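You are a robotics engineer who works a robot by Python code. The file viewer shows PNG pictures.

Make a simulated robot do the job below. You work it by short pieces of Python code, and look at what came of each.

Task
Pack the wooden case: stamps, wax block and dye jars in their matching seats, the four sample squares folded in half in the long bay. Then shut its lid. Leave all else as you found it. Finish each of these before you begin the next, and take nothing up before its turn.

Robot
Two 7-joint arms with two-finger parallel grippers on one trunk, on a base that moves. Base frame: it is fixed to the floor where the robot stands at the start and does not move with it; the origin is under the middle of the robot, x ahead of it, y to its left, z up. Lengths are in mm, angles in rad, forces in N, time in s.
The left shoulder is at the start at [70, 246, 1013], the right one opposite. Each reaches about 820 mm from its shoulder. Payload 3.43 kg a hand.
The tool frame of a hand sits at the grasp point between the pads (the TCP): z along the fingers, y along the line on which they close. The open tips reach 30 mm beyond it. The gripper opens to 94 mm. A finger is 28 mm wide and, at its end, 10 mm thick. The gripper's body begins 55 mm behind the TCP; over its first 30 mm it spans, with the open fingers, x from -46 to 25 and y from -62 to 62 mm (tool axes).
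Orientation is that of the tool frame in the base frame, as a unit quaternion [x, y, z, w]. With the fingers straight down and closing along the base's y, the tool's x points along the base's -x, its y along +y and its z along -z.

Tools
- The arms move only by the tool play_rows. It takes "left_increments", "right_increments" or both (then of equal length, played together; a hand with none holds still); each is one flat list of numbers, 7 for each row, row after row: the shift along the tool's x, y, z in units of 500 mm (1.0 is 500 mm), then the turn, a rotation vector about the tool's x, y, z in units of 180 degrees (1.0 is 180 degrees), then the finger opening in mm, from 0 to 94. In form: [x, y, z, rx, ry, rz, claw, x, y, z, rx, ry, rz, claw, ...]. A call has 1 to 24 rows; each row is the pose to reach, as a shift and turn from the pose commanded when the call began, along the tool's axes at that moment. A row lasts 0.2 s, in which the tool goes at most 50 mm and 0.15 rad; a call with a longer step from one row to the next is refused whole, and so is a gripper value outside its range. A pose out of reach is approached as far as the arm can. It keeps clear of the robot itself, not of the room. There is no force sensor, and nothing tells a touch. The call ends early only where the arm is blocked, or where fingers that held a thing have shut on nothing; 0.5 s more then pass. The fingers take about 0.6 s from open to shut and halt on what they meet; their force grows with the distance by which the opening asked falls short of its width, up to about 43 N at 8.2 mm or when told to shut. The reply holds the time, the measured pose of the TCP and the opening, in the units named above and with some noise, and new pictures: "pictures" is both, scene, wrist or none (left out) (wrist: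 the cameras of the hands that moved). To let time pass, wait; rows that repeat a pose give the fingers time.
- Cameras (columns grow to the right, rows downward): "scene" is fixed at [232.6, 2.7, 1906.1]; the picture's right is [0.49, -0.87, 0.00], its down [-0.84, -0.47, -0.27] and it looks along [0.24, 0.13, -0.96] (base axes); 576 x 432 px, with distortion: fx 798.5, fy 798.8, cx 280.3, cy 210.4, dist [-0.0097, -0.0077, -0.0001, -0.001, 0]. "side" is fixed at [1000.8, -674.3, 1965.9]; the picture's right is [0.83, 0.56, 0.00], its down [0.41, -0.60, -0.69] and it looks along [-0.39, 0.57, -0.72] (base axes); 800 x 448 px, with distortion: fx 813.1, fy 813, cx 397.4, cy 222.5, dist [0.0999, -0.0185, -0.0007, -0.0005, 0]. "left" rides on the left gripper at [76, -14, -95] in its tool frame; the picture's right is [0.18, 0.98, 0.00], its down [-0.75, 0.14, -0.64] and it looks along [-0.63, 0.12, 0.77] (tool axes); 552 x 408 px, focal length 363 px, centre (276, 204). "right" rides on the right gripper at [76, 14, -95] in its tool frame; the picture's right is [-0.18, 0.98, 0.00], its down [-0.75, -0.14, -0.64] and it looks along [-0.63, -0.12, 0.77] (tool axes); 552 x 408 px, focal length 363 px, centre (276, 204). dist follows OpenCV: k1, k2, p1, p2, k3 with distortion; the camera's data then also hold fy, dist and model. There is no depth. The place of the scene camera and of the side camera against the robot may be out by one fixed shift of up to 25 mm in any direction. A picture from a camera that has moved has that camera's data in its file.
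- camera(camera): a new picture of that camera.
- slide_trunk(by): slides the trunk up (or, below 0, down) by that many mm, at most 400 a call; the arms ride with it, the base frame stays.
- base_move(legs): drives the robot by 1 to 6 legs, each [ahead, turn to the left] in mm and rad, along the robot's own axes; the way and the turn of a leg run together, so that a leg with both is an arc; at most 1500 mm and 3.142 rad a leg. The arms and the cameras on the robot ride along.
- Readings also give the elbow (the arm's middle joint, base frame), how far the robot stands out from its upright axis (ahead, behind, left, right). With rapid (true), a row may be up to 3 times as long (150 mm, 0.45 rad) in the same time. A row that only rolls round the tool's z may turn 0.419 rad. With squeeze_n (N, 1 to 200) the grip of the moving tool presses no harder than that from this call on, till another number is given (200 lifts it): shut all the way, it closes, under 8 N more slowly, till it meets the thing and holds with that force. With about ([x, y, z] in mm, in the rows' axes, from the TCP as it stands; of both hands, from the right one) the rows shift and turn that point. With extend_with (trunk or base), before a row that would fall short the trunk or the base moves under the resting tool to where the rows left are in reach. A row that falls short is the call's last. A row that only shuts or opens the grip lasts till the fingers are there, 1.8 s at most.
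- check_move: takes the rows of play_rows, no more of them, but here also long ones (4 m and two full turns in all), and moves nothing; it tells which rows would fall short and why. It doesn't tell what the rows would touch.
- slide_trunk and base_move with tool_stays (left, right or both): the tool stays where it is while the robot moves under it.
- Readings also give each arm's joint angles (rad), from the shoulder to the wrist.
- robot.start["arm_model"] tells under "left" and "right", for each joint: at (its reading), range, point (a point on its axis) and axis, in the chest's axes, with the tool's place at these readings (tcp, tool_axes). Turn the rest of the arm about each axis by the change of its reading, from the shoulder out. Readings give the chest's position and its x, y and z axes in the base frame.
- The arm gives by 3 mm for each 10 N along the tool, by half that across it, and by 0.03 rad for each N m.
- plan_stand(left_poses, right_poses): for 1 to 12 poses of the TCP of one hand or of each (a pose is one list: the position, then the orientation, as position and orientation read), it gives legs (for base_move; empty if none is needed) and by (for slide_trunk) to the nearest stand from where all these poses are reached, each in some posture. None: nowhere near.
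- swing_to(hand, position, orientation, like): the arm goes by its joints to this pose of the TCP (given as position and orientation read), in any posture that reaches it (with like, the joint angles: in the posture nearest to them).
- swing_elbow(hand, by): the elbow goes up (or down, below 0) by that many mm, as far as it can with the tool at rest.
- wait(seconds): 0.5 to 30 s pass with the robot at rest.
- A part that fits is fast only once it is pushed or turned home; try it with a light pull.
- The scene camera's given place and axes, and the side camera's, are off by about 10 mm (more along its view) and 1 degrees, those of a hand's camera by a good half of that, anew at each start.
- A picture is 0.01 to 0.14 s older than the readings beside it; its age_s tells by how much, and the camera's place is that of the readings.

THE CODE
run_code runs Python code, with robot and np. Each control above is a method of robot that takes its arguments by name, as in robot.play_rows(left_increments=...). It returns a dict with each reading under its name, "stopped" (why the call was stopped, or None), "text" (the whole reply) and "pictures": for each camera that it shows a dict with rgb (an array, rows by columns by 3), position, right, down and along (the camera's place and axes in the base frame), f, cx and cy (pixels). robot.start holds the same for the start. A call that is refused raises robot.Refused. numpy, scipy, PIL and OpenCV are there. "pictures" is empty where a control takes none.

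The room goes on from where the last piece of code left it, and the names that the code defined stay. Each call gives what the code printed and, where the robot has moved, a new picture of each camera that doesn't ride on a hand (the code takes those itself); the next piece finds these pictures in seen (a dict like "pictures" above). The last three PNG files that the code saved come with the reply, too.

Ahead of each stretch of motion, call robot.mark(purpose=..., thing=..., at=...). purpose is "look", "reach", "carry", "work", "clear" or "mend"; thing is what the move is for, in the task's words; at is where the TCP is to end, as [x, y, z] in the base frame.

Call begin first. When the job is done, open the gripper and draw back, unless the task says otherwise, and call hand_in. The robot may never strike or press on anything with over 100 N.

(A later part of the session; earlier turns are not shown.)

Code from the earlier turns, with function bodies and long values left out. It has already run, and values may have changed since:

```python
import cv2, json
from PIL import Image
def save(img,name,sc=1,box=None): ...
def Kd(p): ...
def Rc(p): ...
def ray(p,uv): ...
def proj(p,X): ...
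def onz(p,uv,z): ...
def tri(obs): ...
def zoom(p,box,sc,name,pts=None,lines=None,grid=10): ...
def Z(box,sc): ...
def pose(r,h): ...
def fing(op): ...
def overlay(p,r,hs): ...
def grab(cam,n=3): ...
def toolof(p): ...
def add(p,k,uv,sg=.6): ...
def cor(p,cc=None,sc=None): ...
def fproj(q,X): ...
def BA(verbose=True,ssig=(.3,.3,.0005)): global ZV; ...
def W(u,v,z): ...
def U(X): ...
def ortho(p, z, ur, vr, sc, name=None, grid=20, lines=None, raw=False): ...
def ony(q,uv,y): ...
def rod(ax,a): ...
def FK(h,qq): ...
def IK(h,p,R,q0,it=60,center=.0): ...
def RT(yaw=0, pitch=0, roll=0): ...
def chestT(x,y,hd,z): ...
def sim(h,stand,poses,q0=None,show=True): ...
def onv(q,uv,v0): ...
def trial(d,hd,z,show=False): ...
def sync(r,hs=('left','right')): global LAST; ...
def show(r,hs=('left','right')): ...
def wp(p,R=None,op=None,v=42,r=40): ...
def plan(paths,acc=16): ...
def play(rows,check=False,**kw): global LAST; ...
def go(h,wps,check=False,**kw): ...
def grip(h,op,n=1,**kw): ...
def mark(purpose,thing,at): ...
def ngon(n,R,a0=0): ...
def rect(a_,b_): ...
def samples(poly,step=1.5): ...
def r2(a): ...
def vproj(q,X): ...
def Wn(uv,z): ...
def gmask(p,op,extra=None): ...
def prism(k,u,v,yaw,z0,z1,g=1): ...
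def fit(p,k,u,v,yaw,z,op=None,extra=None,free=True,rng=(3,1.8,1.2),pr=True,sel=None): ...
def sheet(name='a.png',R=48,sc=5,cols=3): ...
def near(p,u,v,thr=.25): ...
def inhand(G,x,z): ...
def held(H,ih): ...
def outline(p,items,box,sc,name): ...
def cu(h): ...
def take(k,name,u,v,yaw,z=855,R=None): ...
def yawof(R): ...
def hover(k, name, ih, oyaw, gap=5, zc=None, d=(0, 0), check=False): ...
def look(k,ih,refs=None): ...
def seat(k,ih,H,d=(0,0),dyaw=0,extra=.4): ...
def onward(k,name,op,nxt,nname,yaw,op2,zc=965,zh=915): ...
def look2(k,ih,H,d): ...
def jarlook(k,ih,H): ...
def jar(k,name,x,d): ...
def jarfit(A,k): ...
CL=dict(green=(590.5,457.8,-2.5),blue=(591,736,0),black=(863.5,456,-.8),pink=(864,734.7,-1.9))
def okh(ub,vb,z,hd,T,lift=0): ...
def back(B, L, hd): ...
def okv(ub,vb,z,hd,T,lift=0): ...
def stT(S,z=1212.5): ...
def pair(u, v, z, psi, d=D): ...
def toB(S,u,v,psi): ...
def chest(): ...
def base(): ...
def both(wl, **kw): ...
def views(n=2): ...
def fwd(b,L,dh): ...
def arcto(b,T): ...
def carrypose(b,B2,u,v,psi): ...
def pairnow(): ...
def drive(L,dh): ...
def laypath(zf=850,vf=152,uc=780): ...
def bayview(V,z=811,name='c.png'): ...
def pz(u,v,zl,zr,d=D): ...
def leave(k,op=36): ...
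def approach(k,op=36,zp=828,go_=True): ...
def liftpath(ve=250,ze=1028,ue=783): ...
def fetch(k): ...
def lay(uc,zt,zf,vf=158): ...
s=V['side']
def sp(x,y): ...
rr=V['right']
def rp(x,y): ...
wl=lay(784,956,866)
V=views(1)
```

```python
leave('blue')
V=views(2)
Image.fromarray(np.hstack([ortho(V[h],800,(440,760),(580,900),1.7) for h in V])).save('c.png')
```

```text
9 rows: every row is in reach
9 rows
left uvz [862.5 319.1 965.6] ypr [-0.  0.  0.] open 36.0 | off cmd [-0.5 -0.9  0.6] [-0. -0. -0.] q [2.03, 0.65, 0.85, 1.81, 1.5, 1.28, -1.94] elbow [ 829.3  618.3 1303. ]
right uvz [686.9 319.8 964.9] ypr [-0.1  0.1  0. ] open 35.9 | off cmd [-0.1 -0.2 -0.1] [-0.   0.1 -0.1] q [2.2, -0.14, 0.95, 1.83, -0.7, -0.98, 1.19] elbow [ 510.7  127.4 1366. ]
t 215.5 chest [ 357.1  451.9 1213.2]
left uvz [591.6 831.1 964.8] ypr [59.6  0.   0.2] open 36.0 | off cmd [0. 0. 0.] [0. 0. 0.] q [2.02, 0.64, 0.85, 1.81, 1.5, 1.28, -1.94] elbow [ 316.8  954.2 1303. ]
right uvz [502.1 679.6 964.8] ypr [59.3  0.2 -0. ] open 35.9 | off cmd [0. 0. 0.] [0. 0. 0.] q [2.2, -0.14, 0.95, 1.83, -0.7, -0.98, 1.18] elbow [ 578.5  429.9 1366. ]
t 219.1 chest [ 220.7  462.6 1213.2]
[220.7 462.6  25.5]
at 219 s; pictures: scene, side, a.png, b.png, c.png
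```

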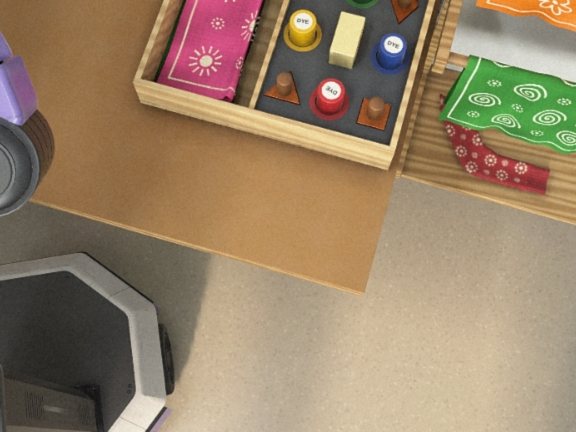

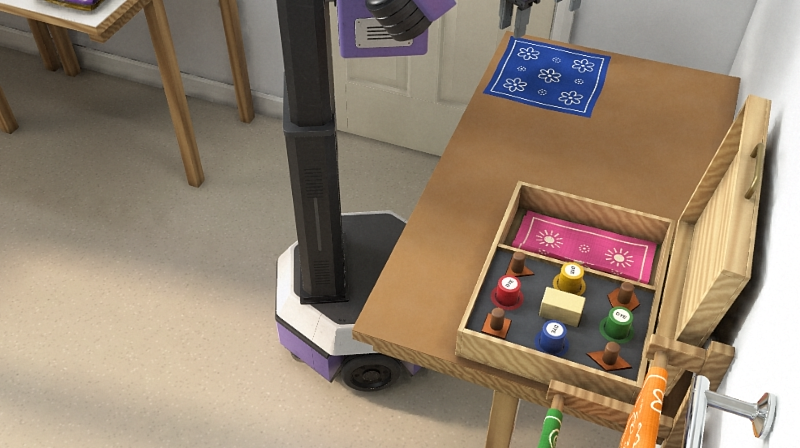

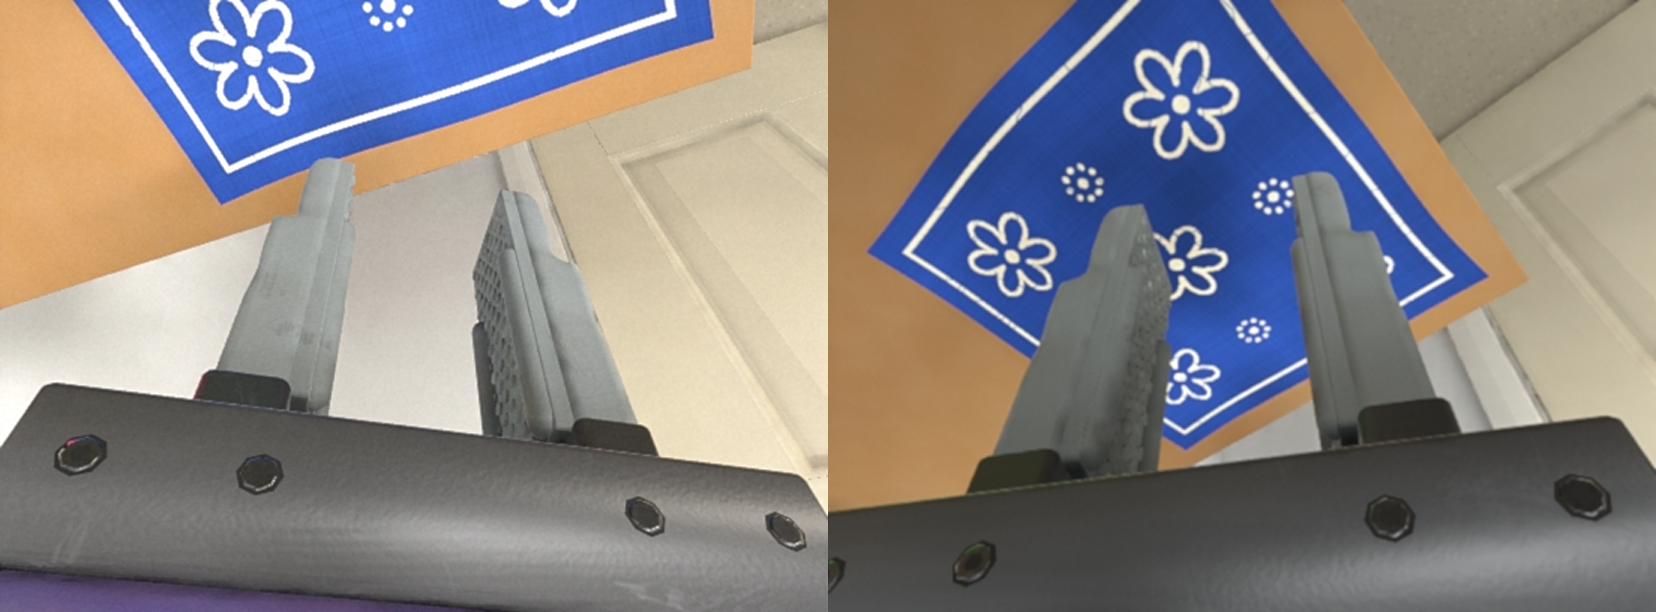

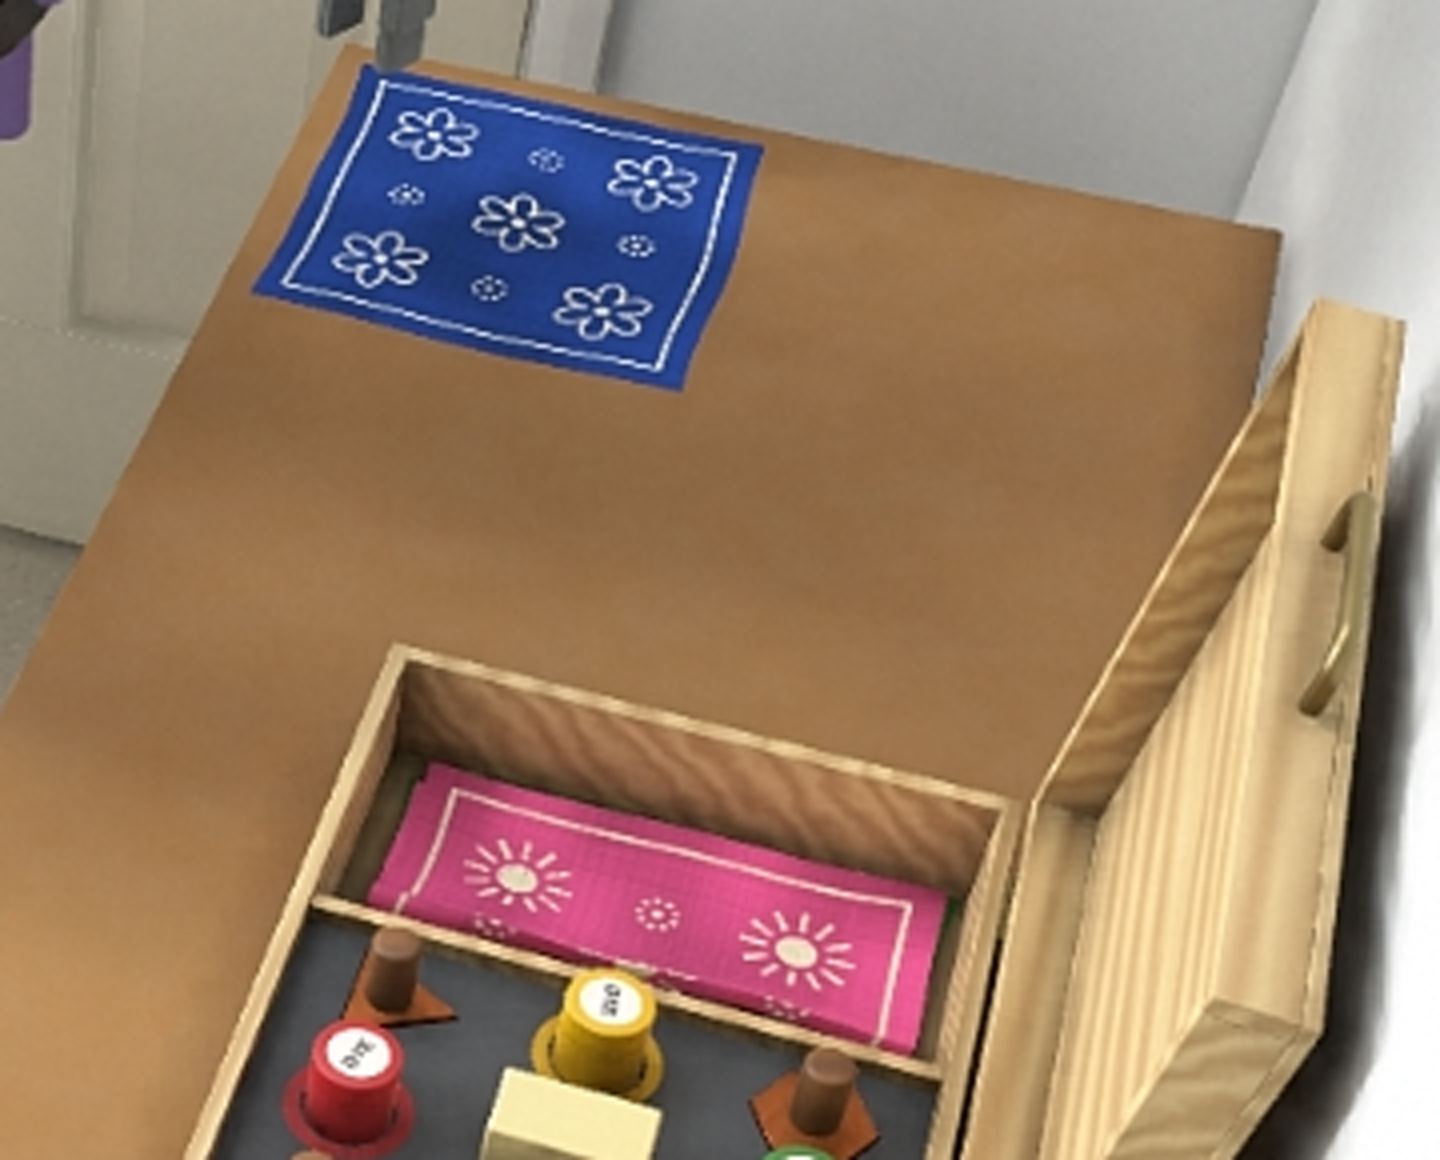

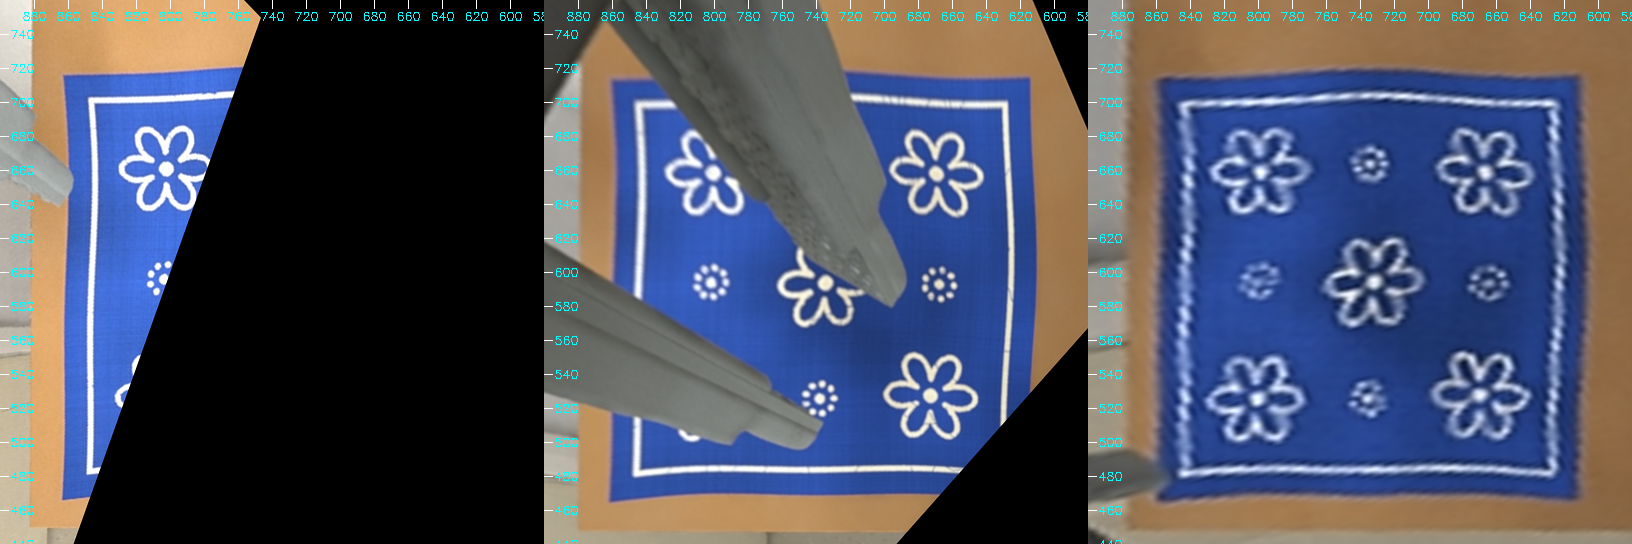

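```python
CL['blue']=(593.0,736.3,0)
mark('reach','blue sample square',W(593,736.3,828))
approach('blue')
mark('work','blue sample square',W(593,736.3,828))
r=grip(['left','right'],0)
V=views(1)
```

```text
11 rows: every row is in reach
11 rows
left uvz [593.  824.8 831.8] ypr [90.1 -0.1 -0.2] open 35.8 | off cmd [0.  0.5 3.8] [ 0.2 -0.1  0.1] q [1.7, 0.54, 0.83, 1.64, 1.38, 1.04, -1.27] elbow [ 357.2  942.8 1229. ]
right uvz [593.  648.5 831.3] ypr [89.9 -0.1 -0.3] open 35.8 | off cmd [-0.   0.2  3.3] [ 0.2 -0.3 -0.1] q [1.79, -0.01, 0.76, 1.64, -1.09, -0.9, 0.56] elbow [ 638.5  414.  1256. ]
t 221.7 chest [ 219.2  461.6 1213.4]
1 rows
left uvz [592.4 824.2 831.8] ypr [90.  -0.2 -0.1] open 1.9 | off cmd [-0.6 -0.1  3.8] [ 0.3 -0.1 -0. ] q [1.71, 0.53, 0.83, 1.64, 1.38, 1.04, -1.27] elbow [ 357.2  942.8 1229. ]
right uvz [591.8 648.5 831.3] ypr [89.7 -0.  -0.4] open 1.8 | off cmd [-1.2  0.2  3.3] [ 0.1 -0.4 -0.3] q [1.8, -0.01, 0.76, 1.64, -1.09, -0.9, 0.56] elbow [ 637.7  415.2 1257. ]
t 223.1 chest [ 218.8  461.5 1213.1]
at 223 s; pictures: scene, side, a.png, b.png
```

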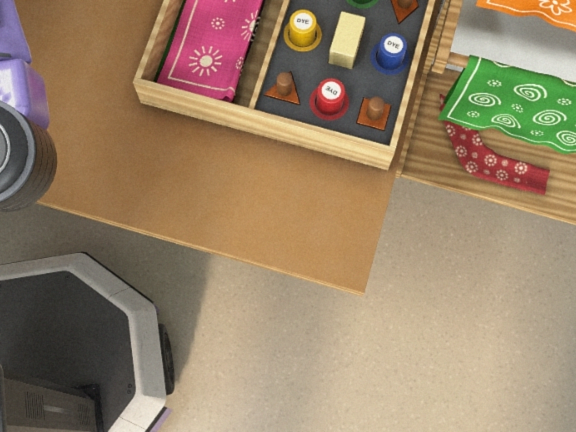

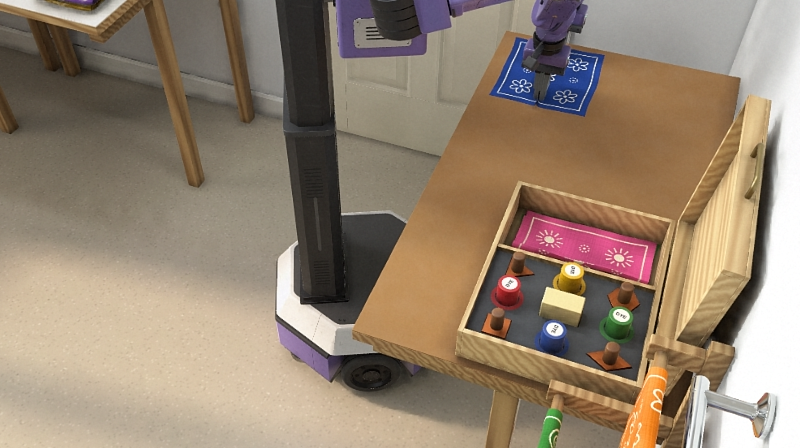

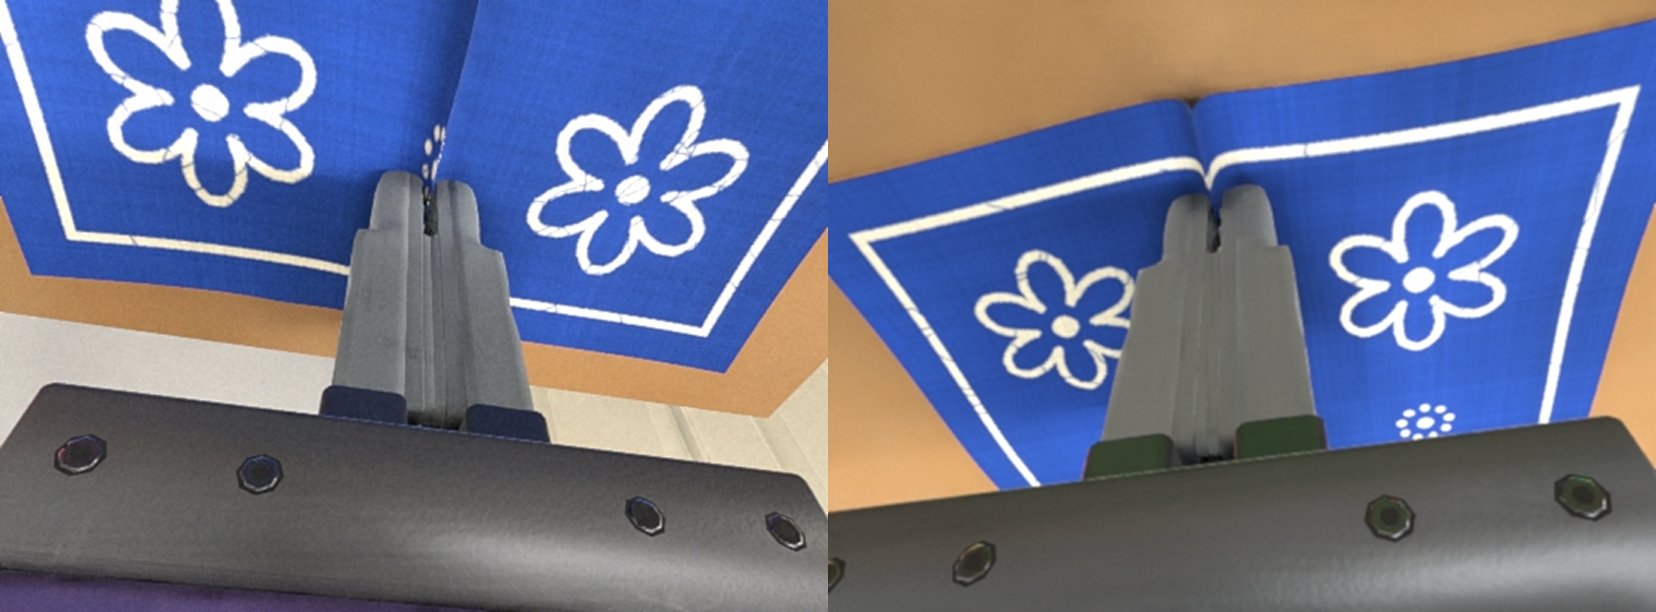

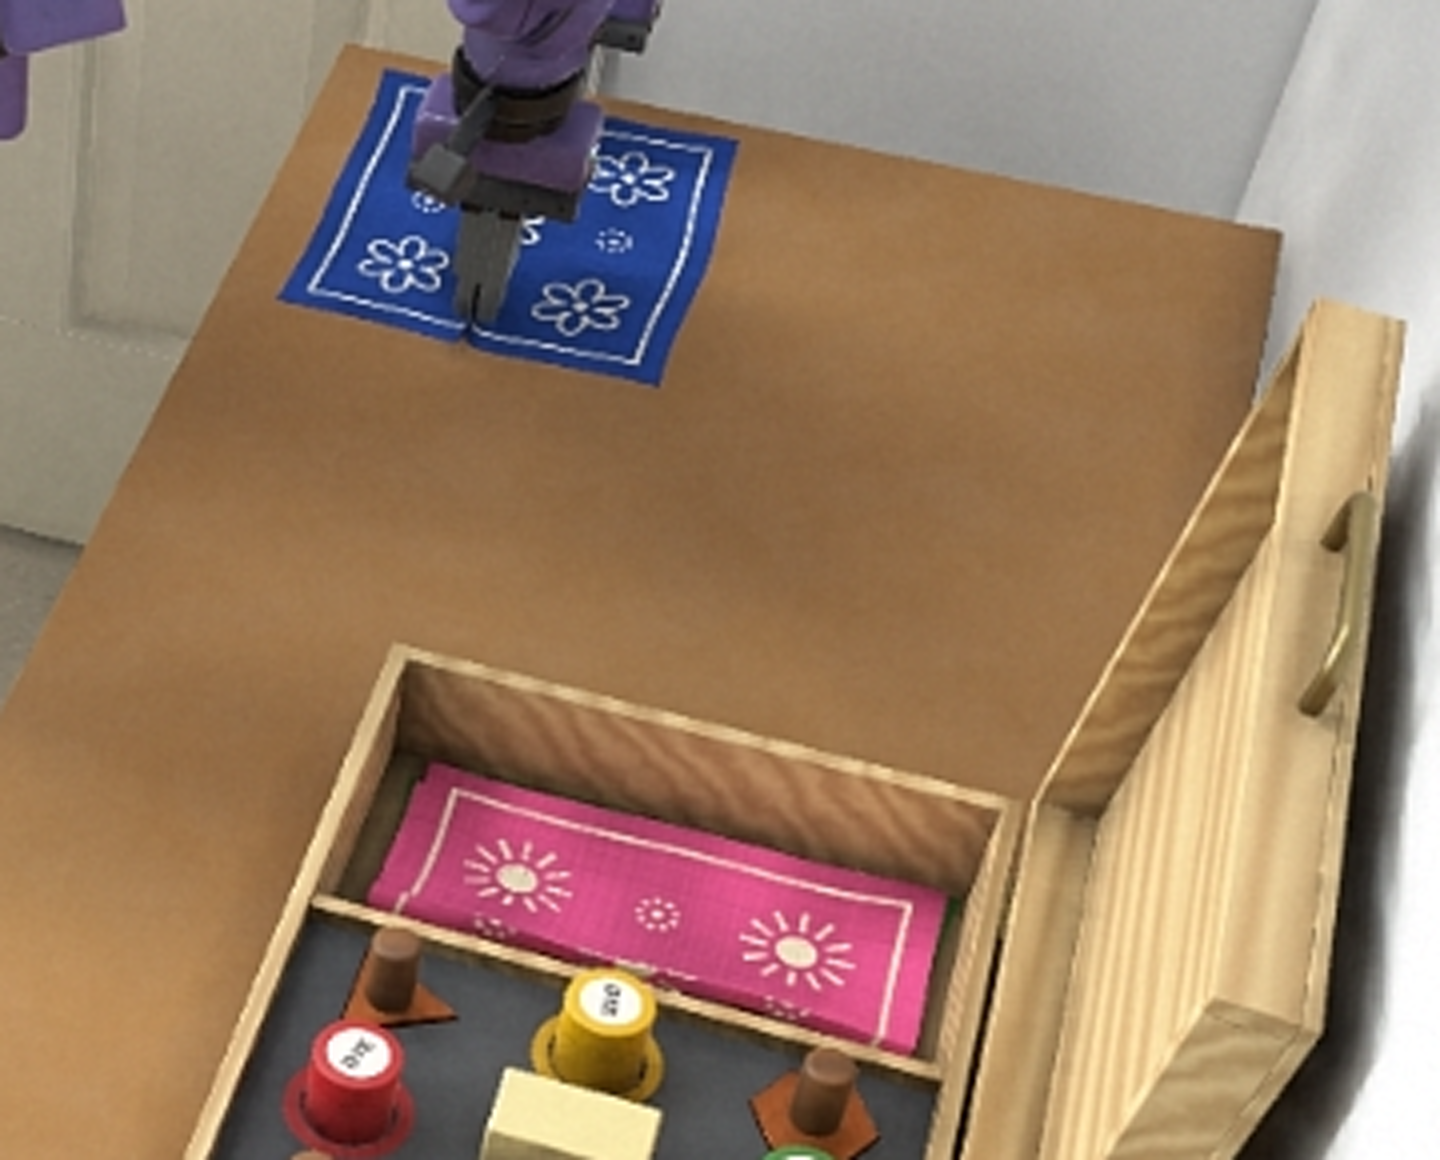

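```python
fetch('blue')
V=views(1)
zoom(V['side'],(520,130,690,235),8,'c.png',grid=0)
```

```text
arc 143 -59.5 B [355.1 451.3 -34. ] to 610 728 59
14 rows: every row is in reach
14 rows
left uvz [ 654.3  803.2 1028. ] ypr [59.5 -0.2  0. ] open 1.9 | off cmd [-0.  -0.4  0. ] [ 0.2 -0.   0. ] q [2.04, 0.46, 0.97, 1.57, 1.6, 1.45, -2.06] elbow [ 355.7  918.5 1321. ]
right uvz [ 564.2  652.3 1028.3] ypr [59.4  0.   0. ] open 1.8 | off cmd [-0.7  0.3  0.3] [-0. -0. -0.] q [2.31, 0.08, 0.93, 1.87, -0.57, -1.12, 1.02] elbow [ 593.2  369.  1396. ]
t 226.4 chest [ 220.8  462.4 1214.1]
left uvz [ 868.7  255.3 1028.2] ypr [-0.3  0.  -0.1] open 1.9 | off cmd [0. 0. 0.] [0. 0. 0.] q [2.04, 0.47, 0.97, 1.57, 1.6, 1.45, -2.07] elbow [ 816.1  570.  1320. ]
right uvz [ 692.8  254.7 1028.2] ypr [ 0.1  0.  -0.2] open 1.9 | off cmd [0. 0. 0.] [0. 0. 0.] q [2.31, 0.08, 0.93, 1.87, -0.57, -1.12, 1.02] elbow [ 464.    84.8 1397. ]
t 229.7 chest [ 354.   454.1 1214.1]
[354.  454.1 -33.8]
[ 780.8  255.  1028.2    0.2   87.9]
at 230 s; pictures: scene, side, a.png, b.png, c.png
```

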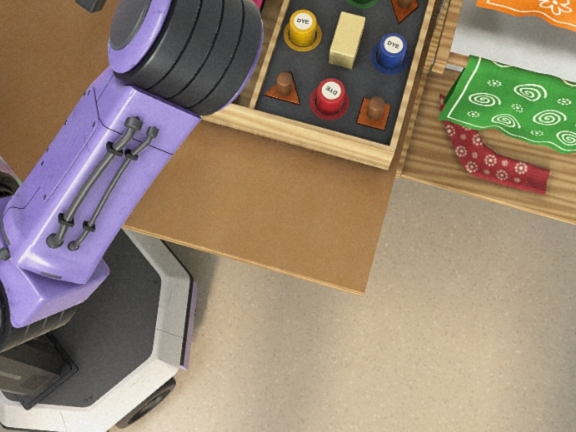

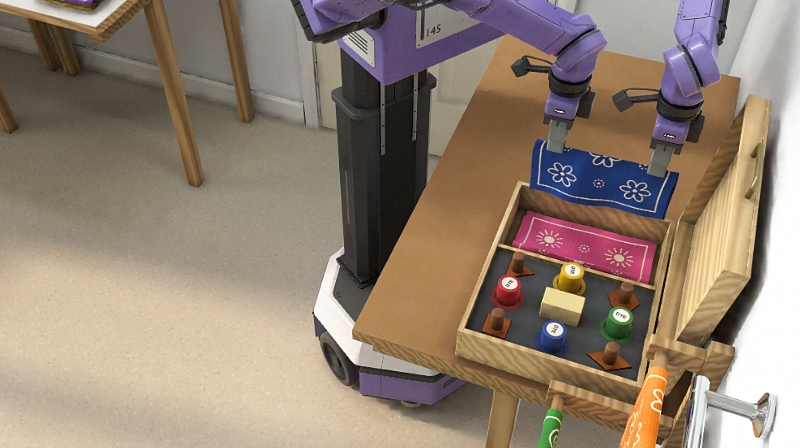

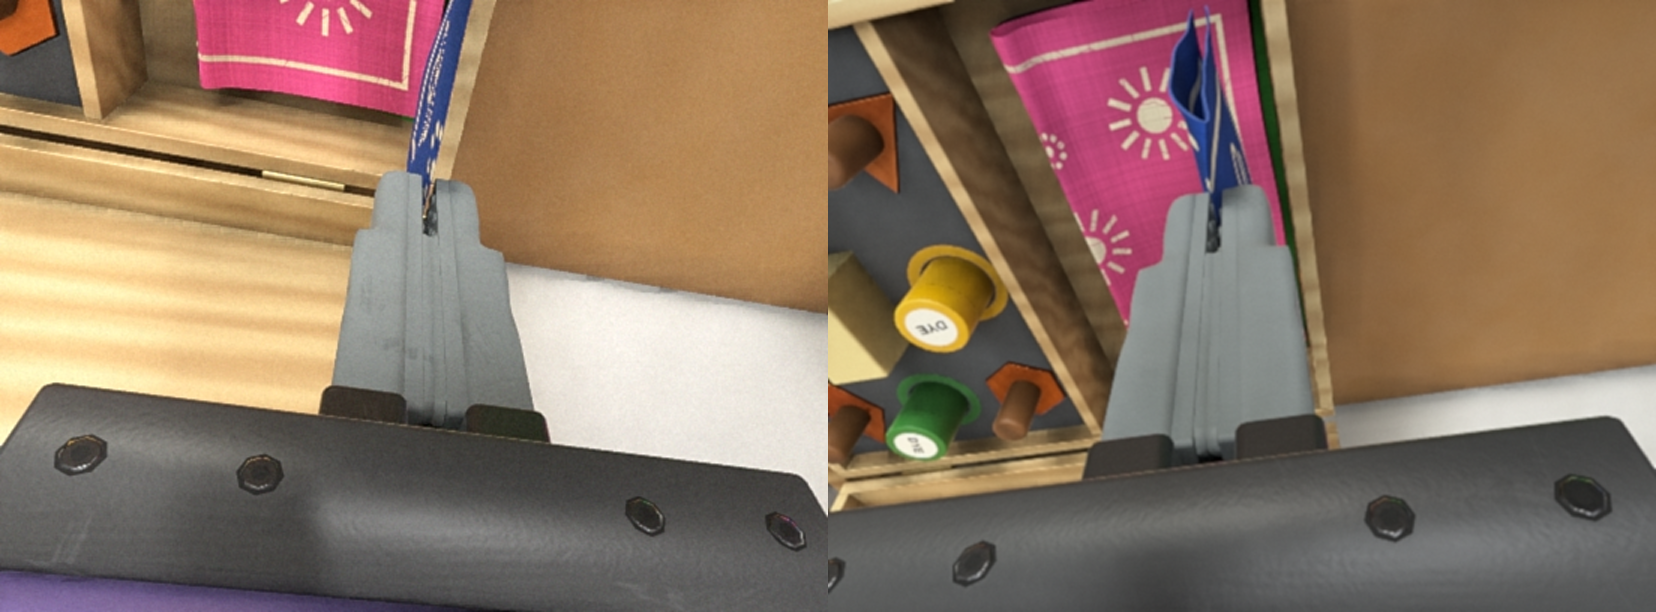

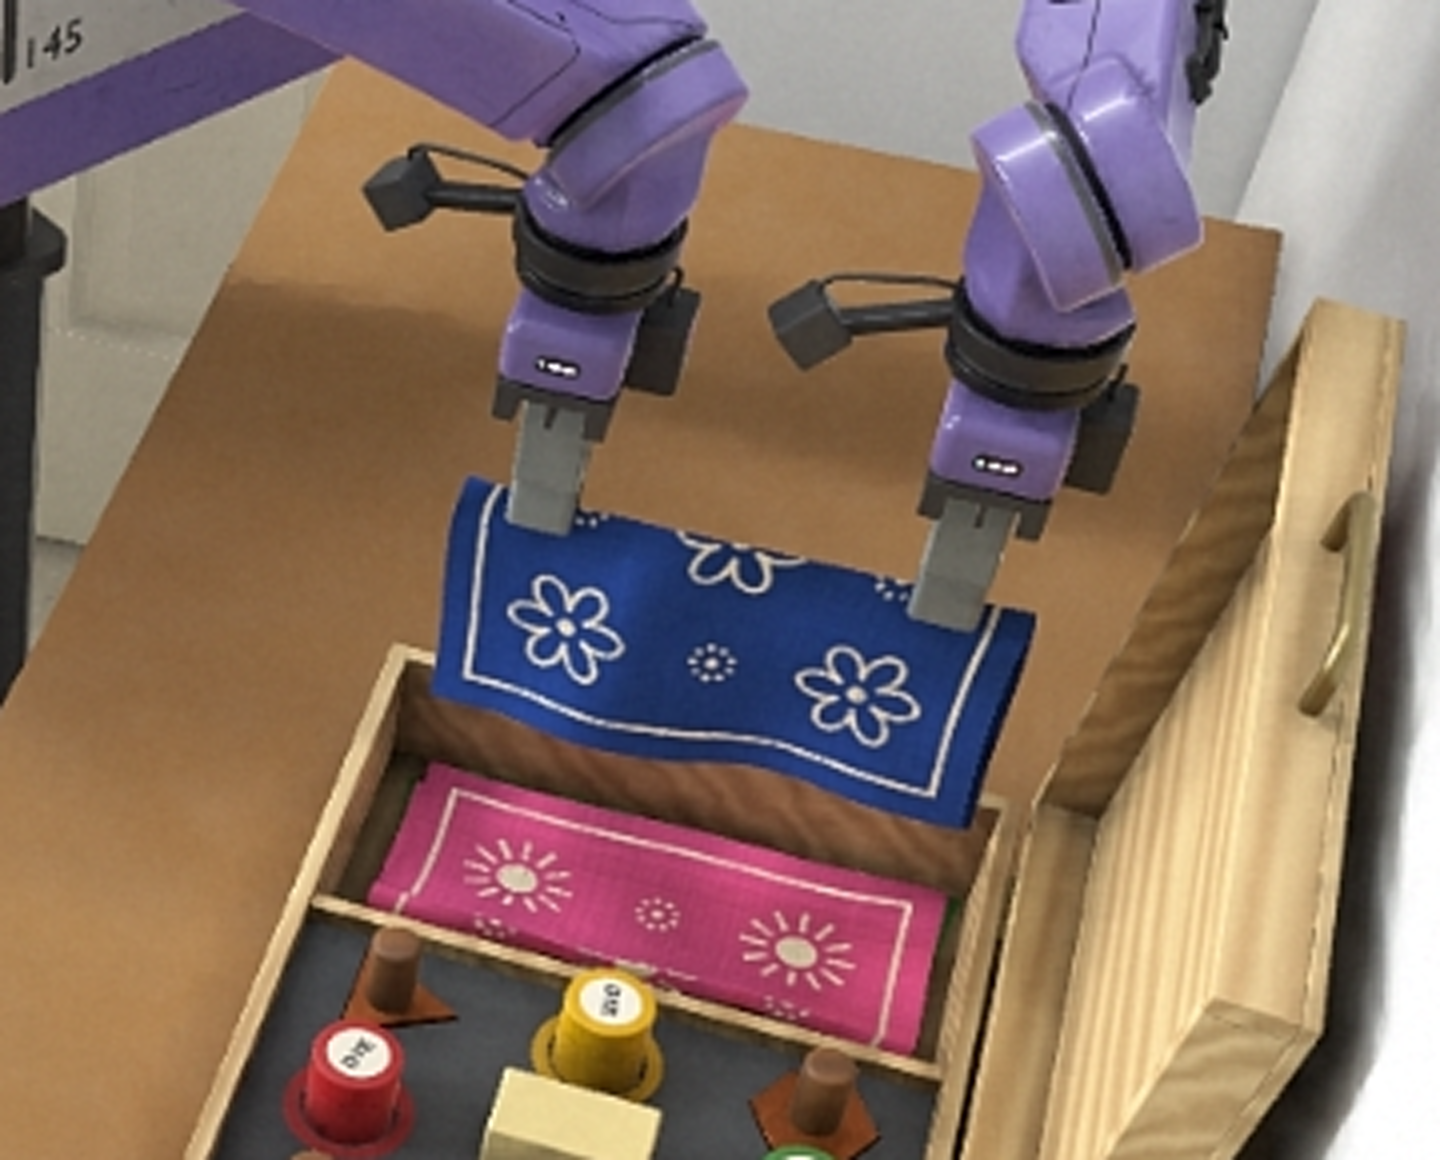

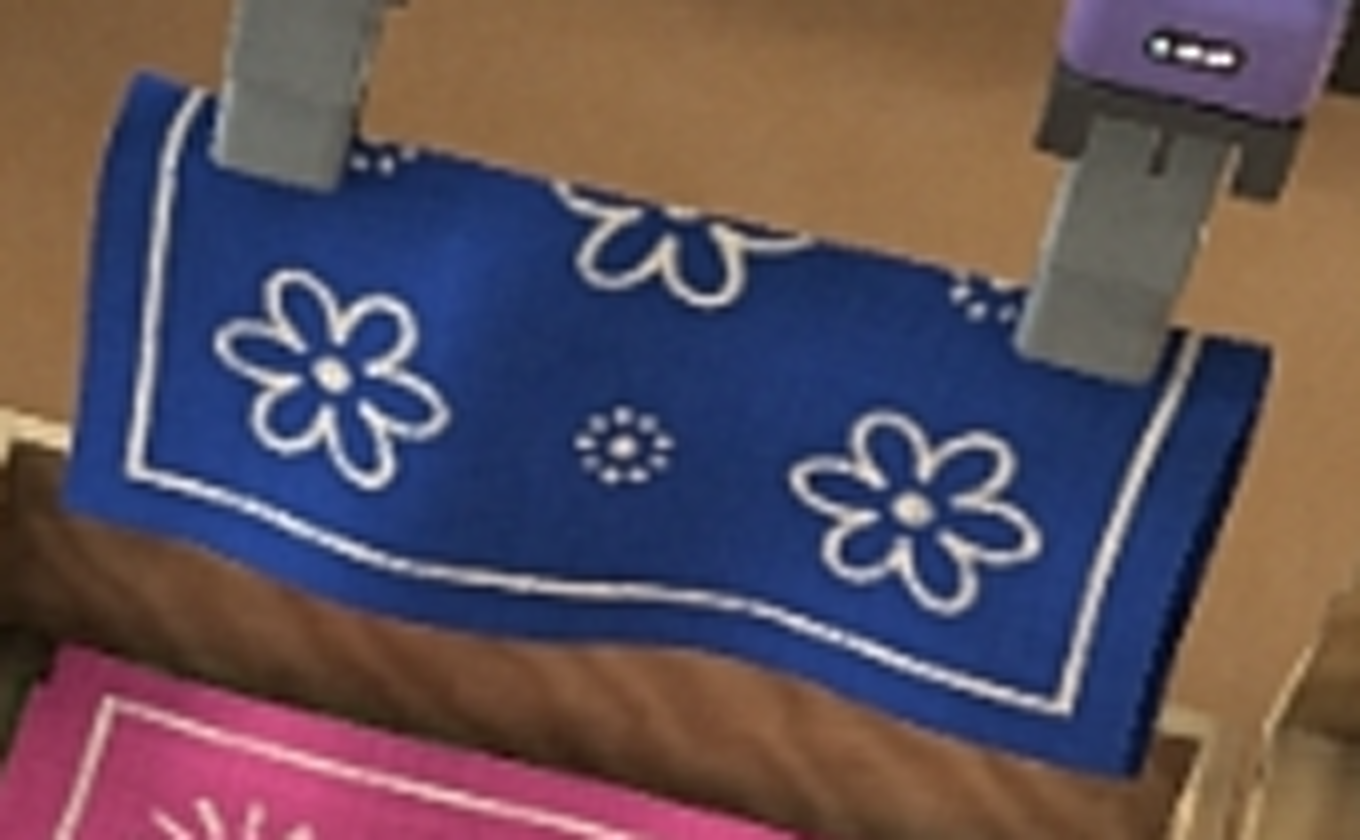

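```python
uc,zt,zf=784,959,872
wl=[(pair(uc,254,1000,0),None,24,12),(pair(uc,267,zt+12,0),None,14,6),(pair(uc,266,zt-3,0),None,9,6),(pair(uc,210,(zt+zf)/2,0),None,13,25),(pair(uc,159,zf,0),None,12,0)]
r=both(wl,check=True)
mark('carry','blue sample square',W(784,159,zf))
both(wl)
V=views(1); bayview(V,822)
```

```text
18 rows: every row is in reach
18 rows
left uvz [872.3 158.8 871.8] ypr [-0.1  0.  -0.1] open 1.9 | off cmd [ 0.3 -0.2 -0.2] [-0.1 -0.  -0.1] q [1.58, 0.07, 0.98, 0.95, 1.59, 1.3, -2.13] elbow [ 788.   452.3 1201. ]
right uvz [696.4 158.  871.5] ypr [-0.  -0.1 -0.1] open 1.9 | off cmd [ 0.4 -1.  -0.5] [-0.1 -0.1 -0. ] q [1.99, 0.09, 0.64, 1.73, -0.91, -0.81, 0.84] elbow [ 497.8   49.3 1310. ]
t 235.7 chest [ 354.2  453.1 1214.2]
at 236 s; pictures: scene, side, a.png, b.png, c.png
```

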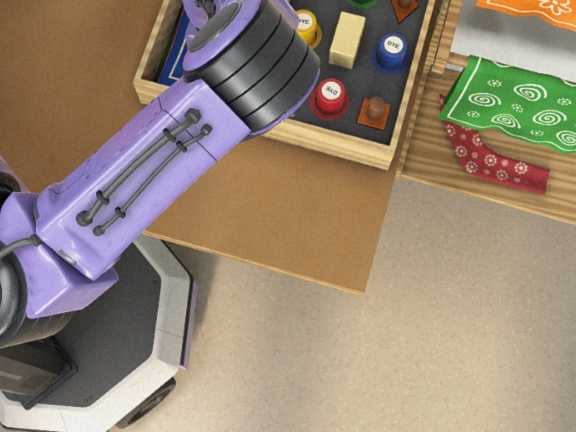

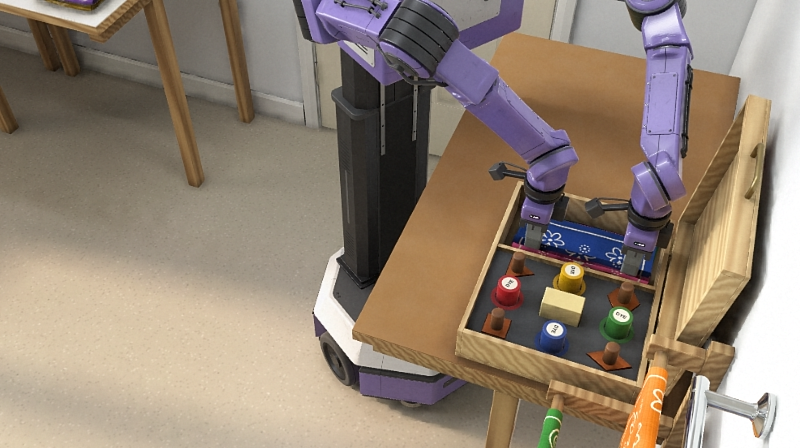

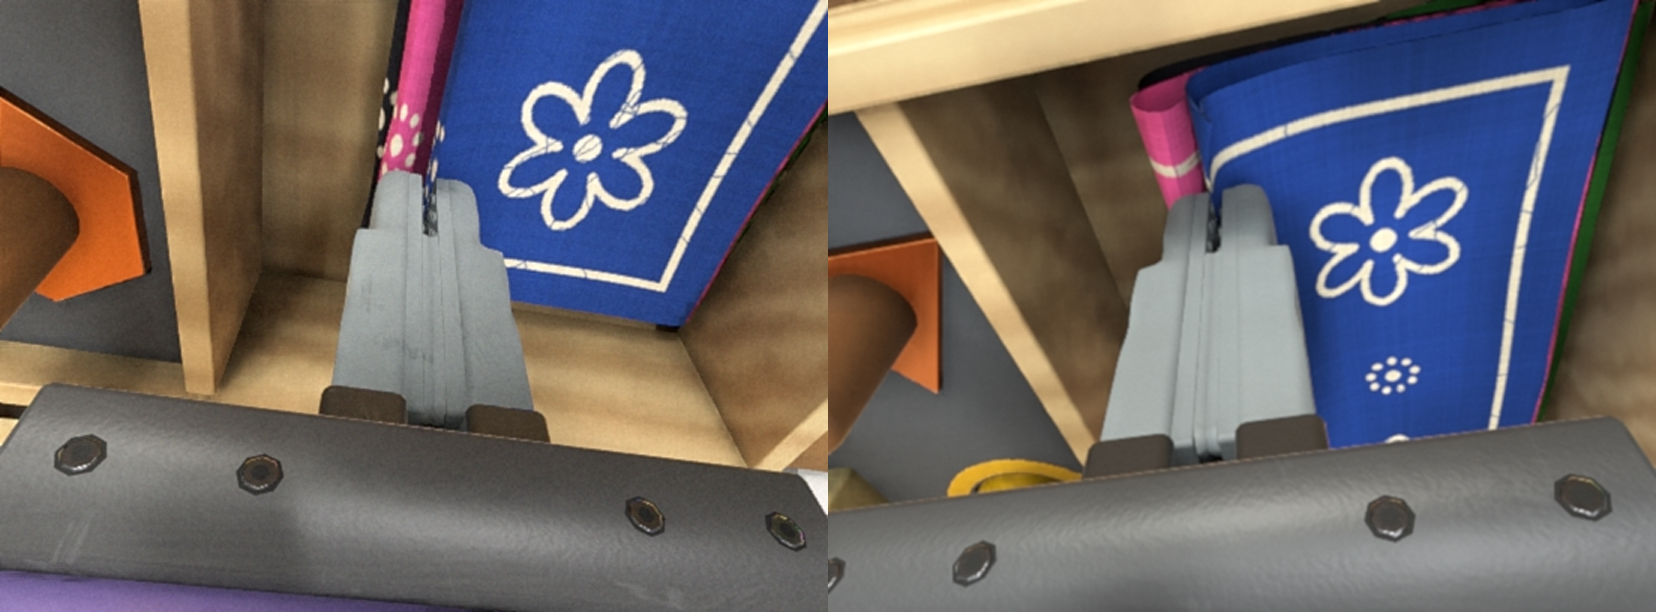

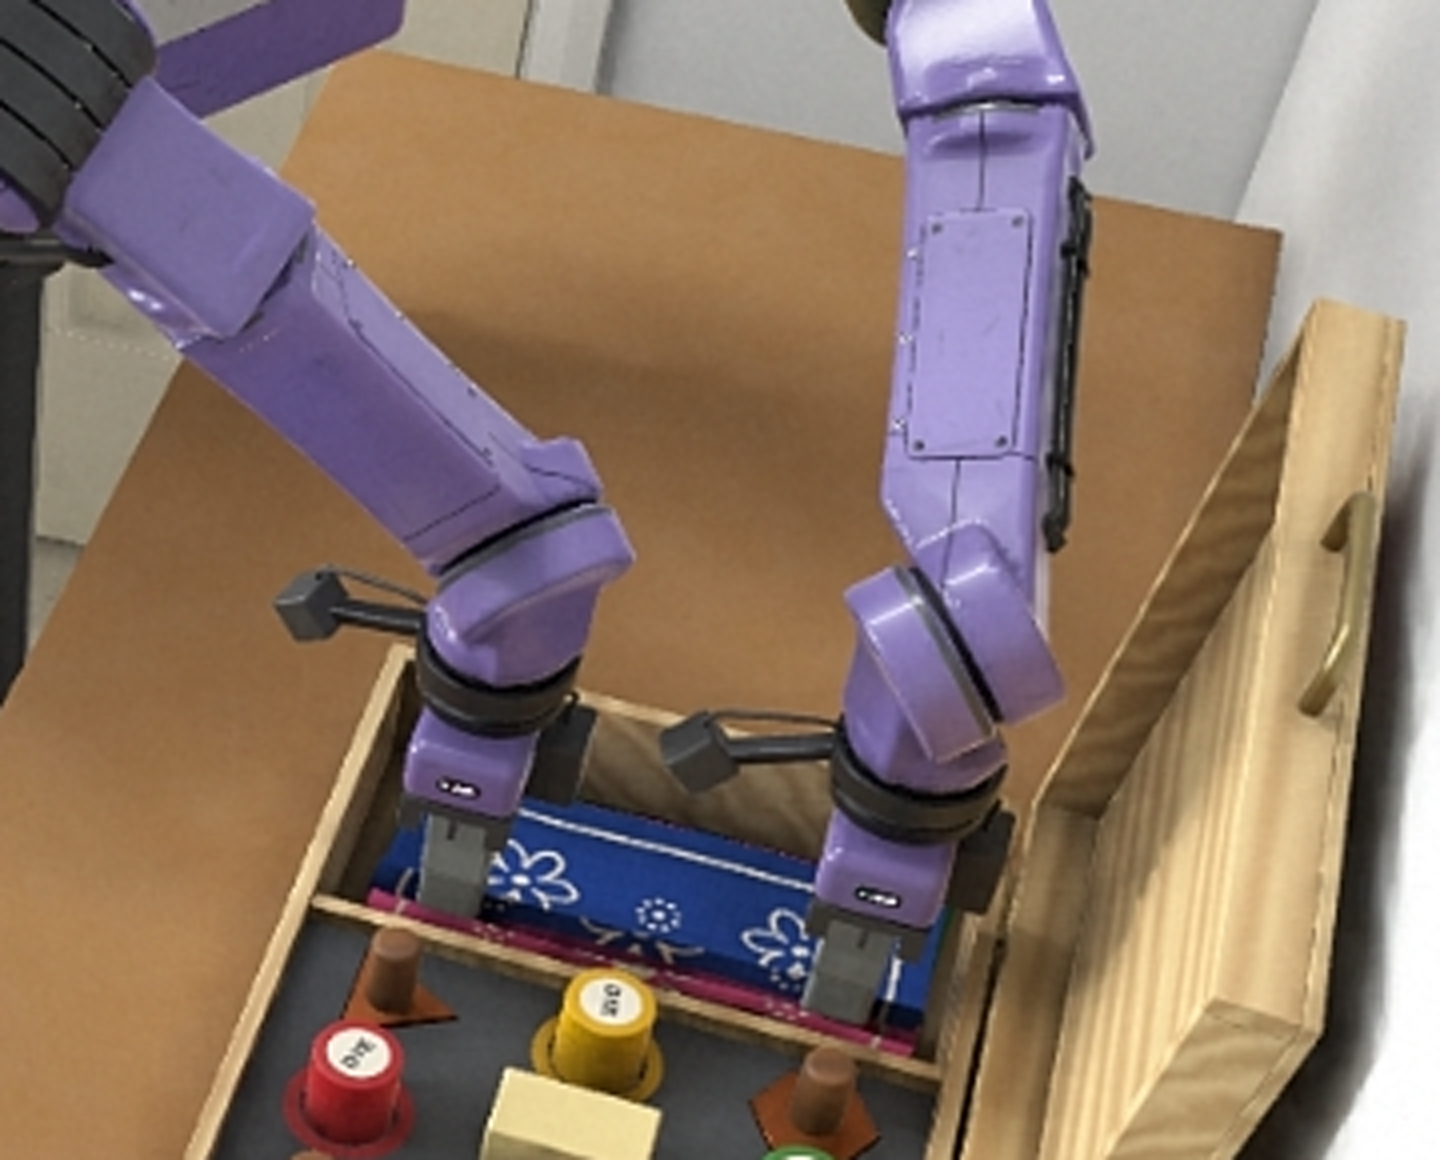

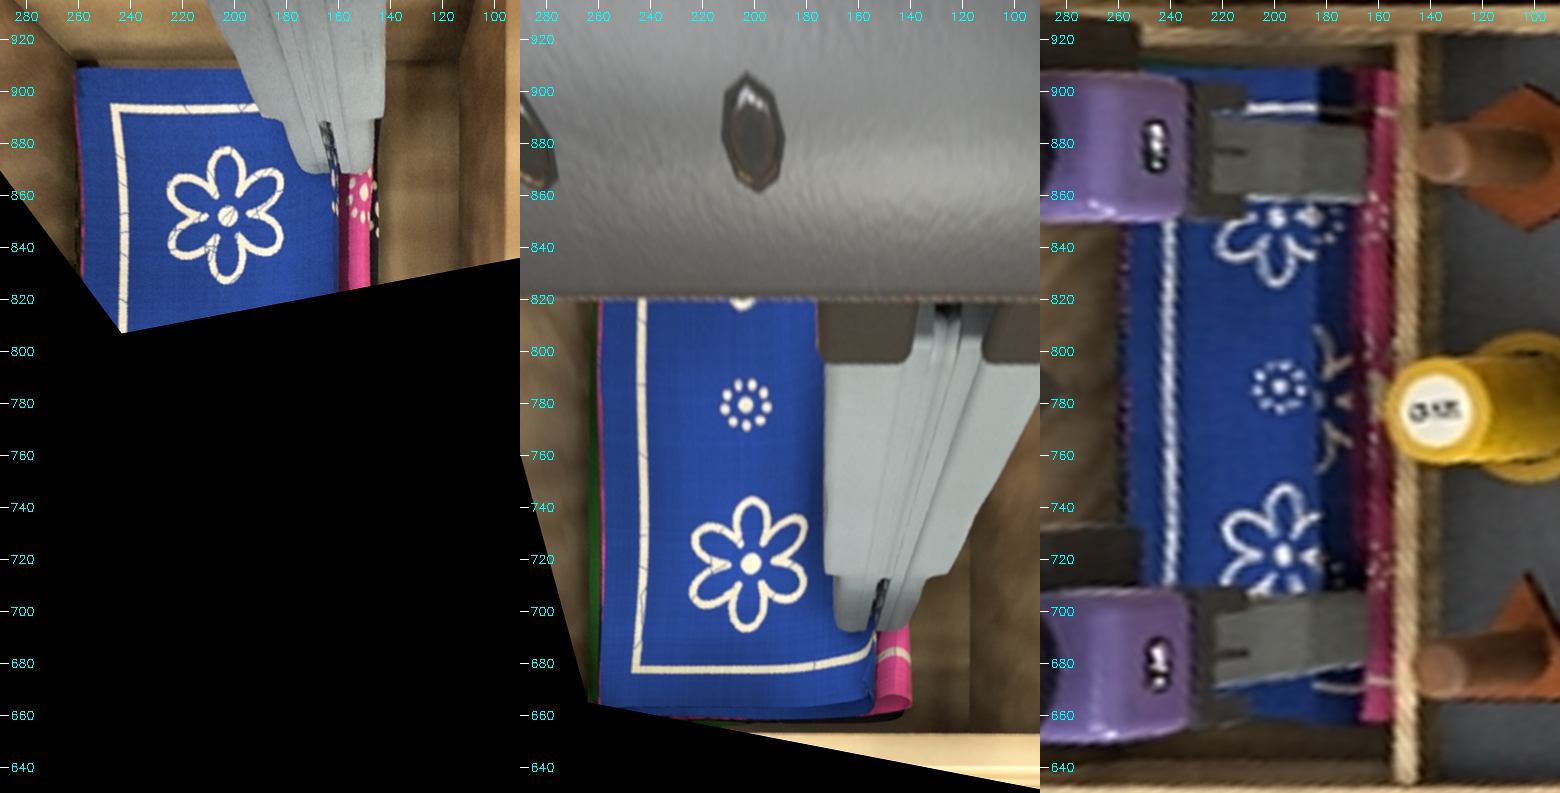

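```python
mark('clear','blue sample square',W(784,159,872))
grip(['left','right'],36)
V=views(1); bayview(V,822)
```

```text
1 rows
left uvz [872.6 158.7 871.7] ypr [-0.1  0.  -0.1] open 35.9 | off cmd [ 0.6 -0.3 -0.3] [-0.1 -0.  -0.1] q [1.58, 0.07, 0.98, 0.95, 1.59, 1.3, -2.13] elbow [ 788.   452.3 1201. ]
right uvz [696.5 158.1 871.3] ypr [-0.   0.  -0.1] open 35.9 | off cmd [ 0.5 -0.9 -0.7] [-0.1 -0.  -0. ] q [1.99, 0.09, 0.64, 1.73, -0.91, -0.81, 0.84] elbow [ 497.8   49.3 1310. ]
t 236.2 chest [ 354.2  453.1 1214.2]
at 236 s; pictures: scene, side, a.png, b.png, c.png
```

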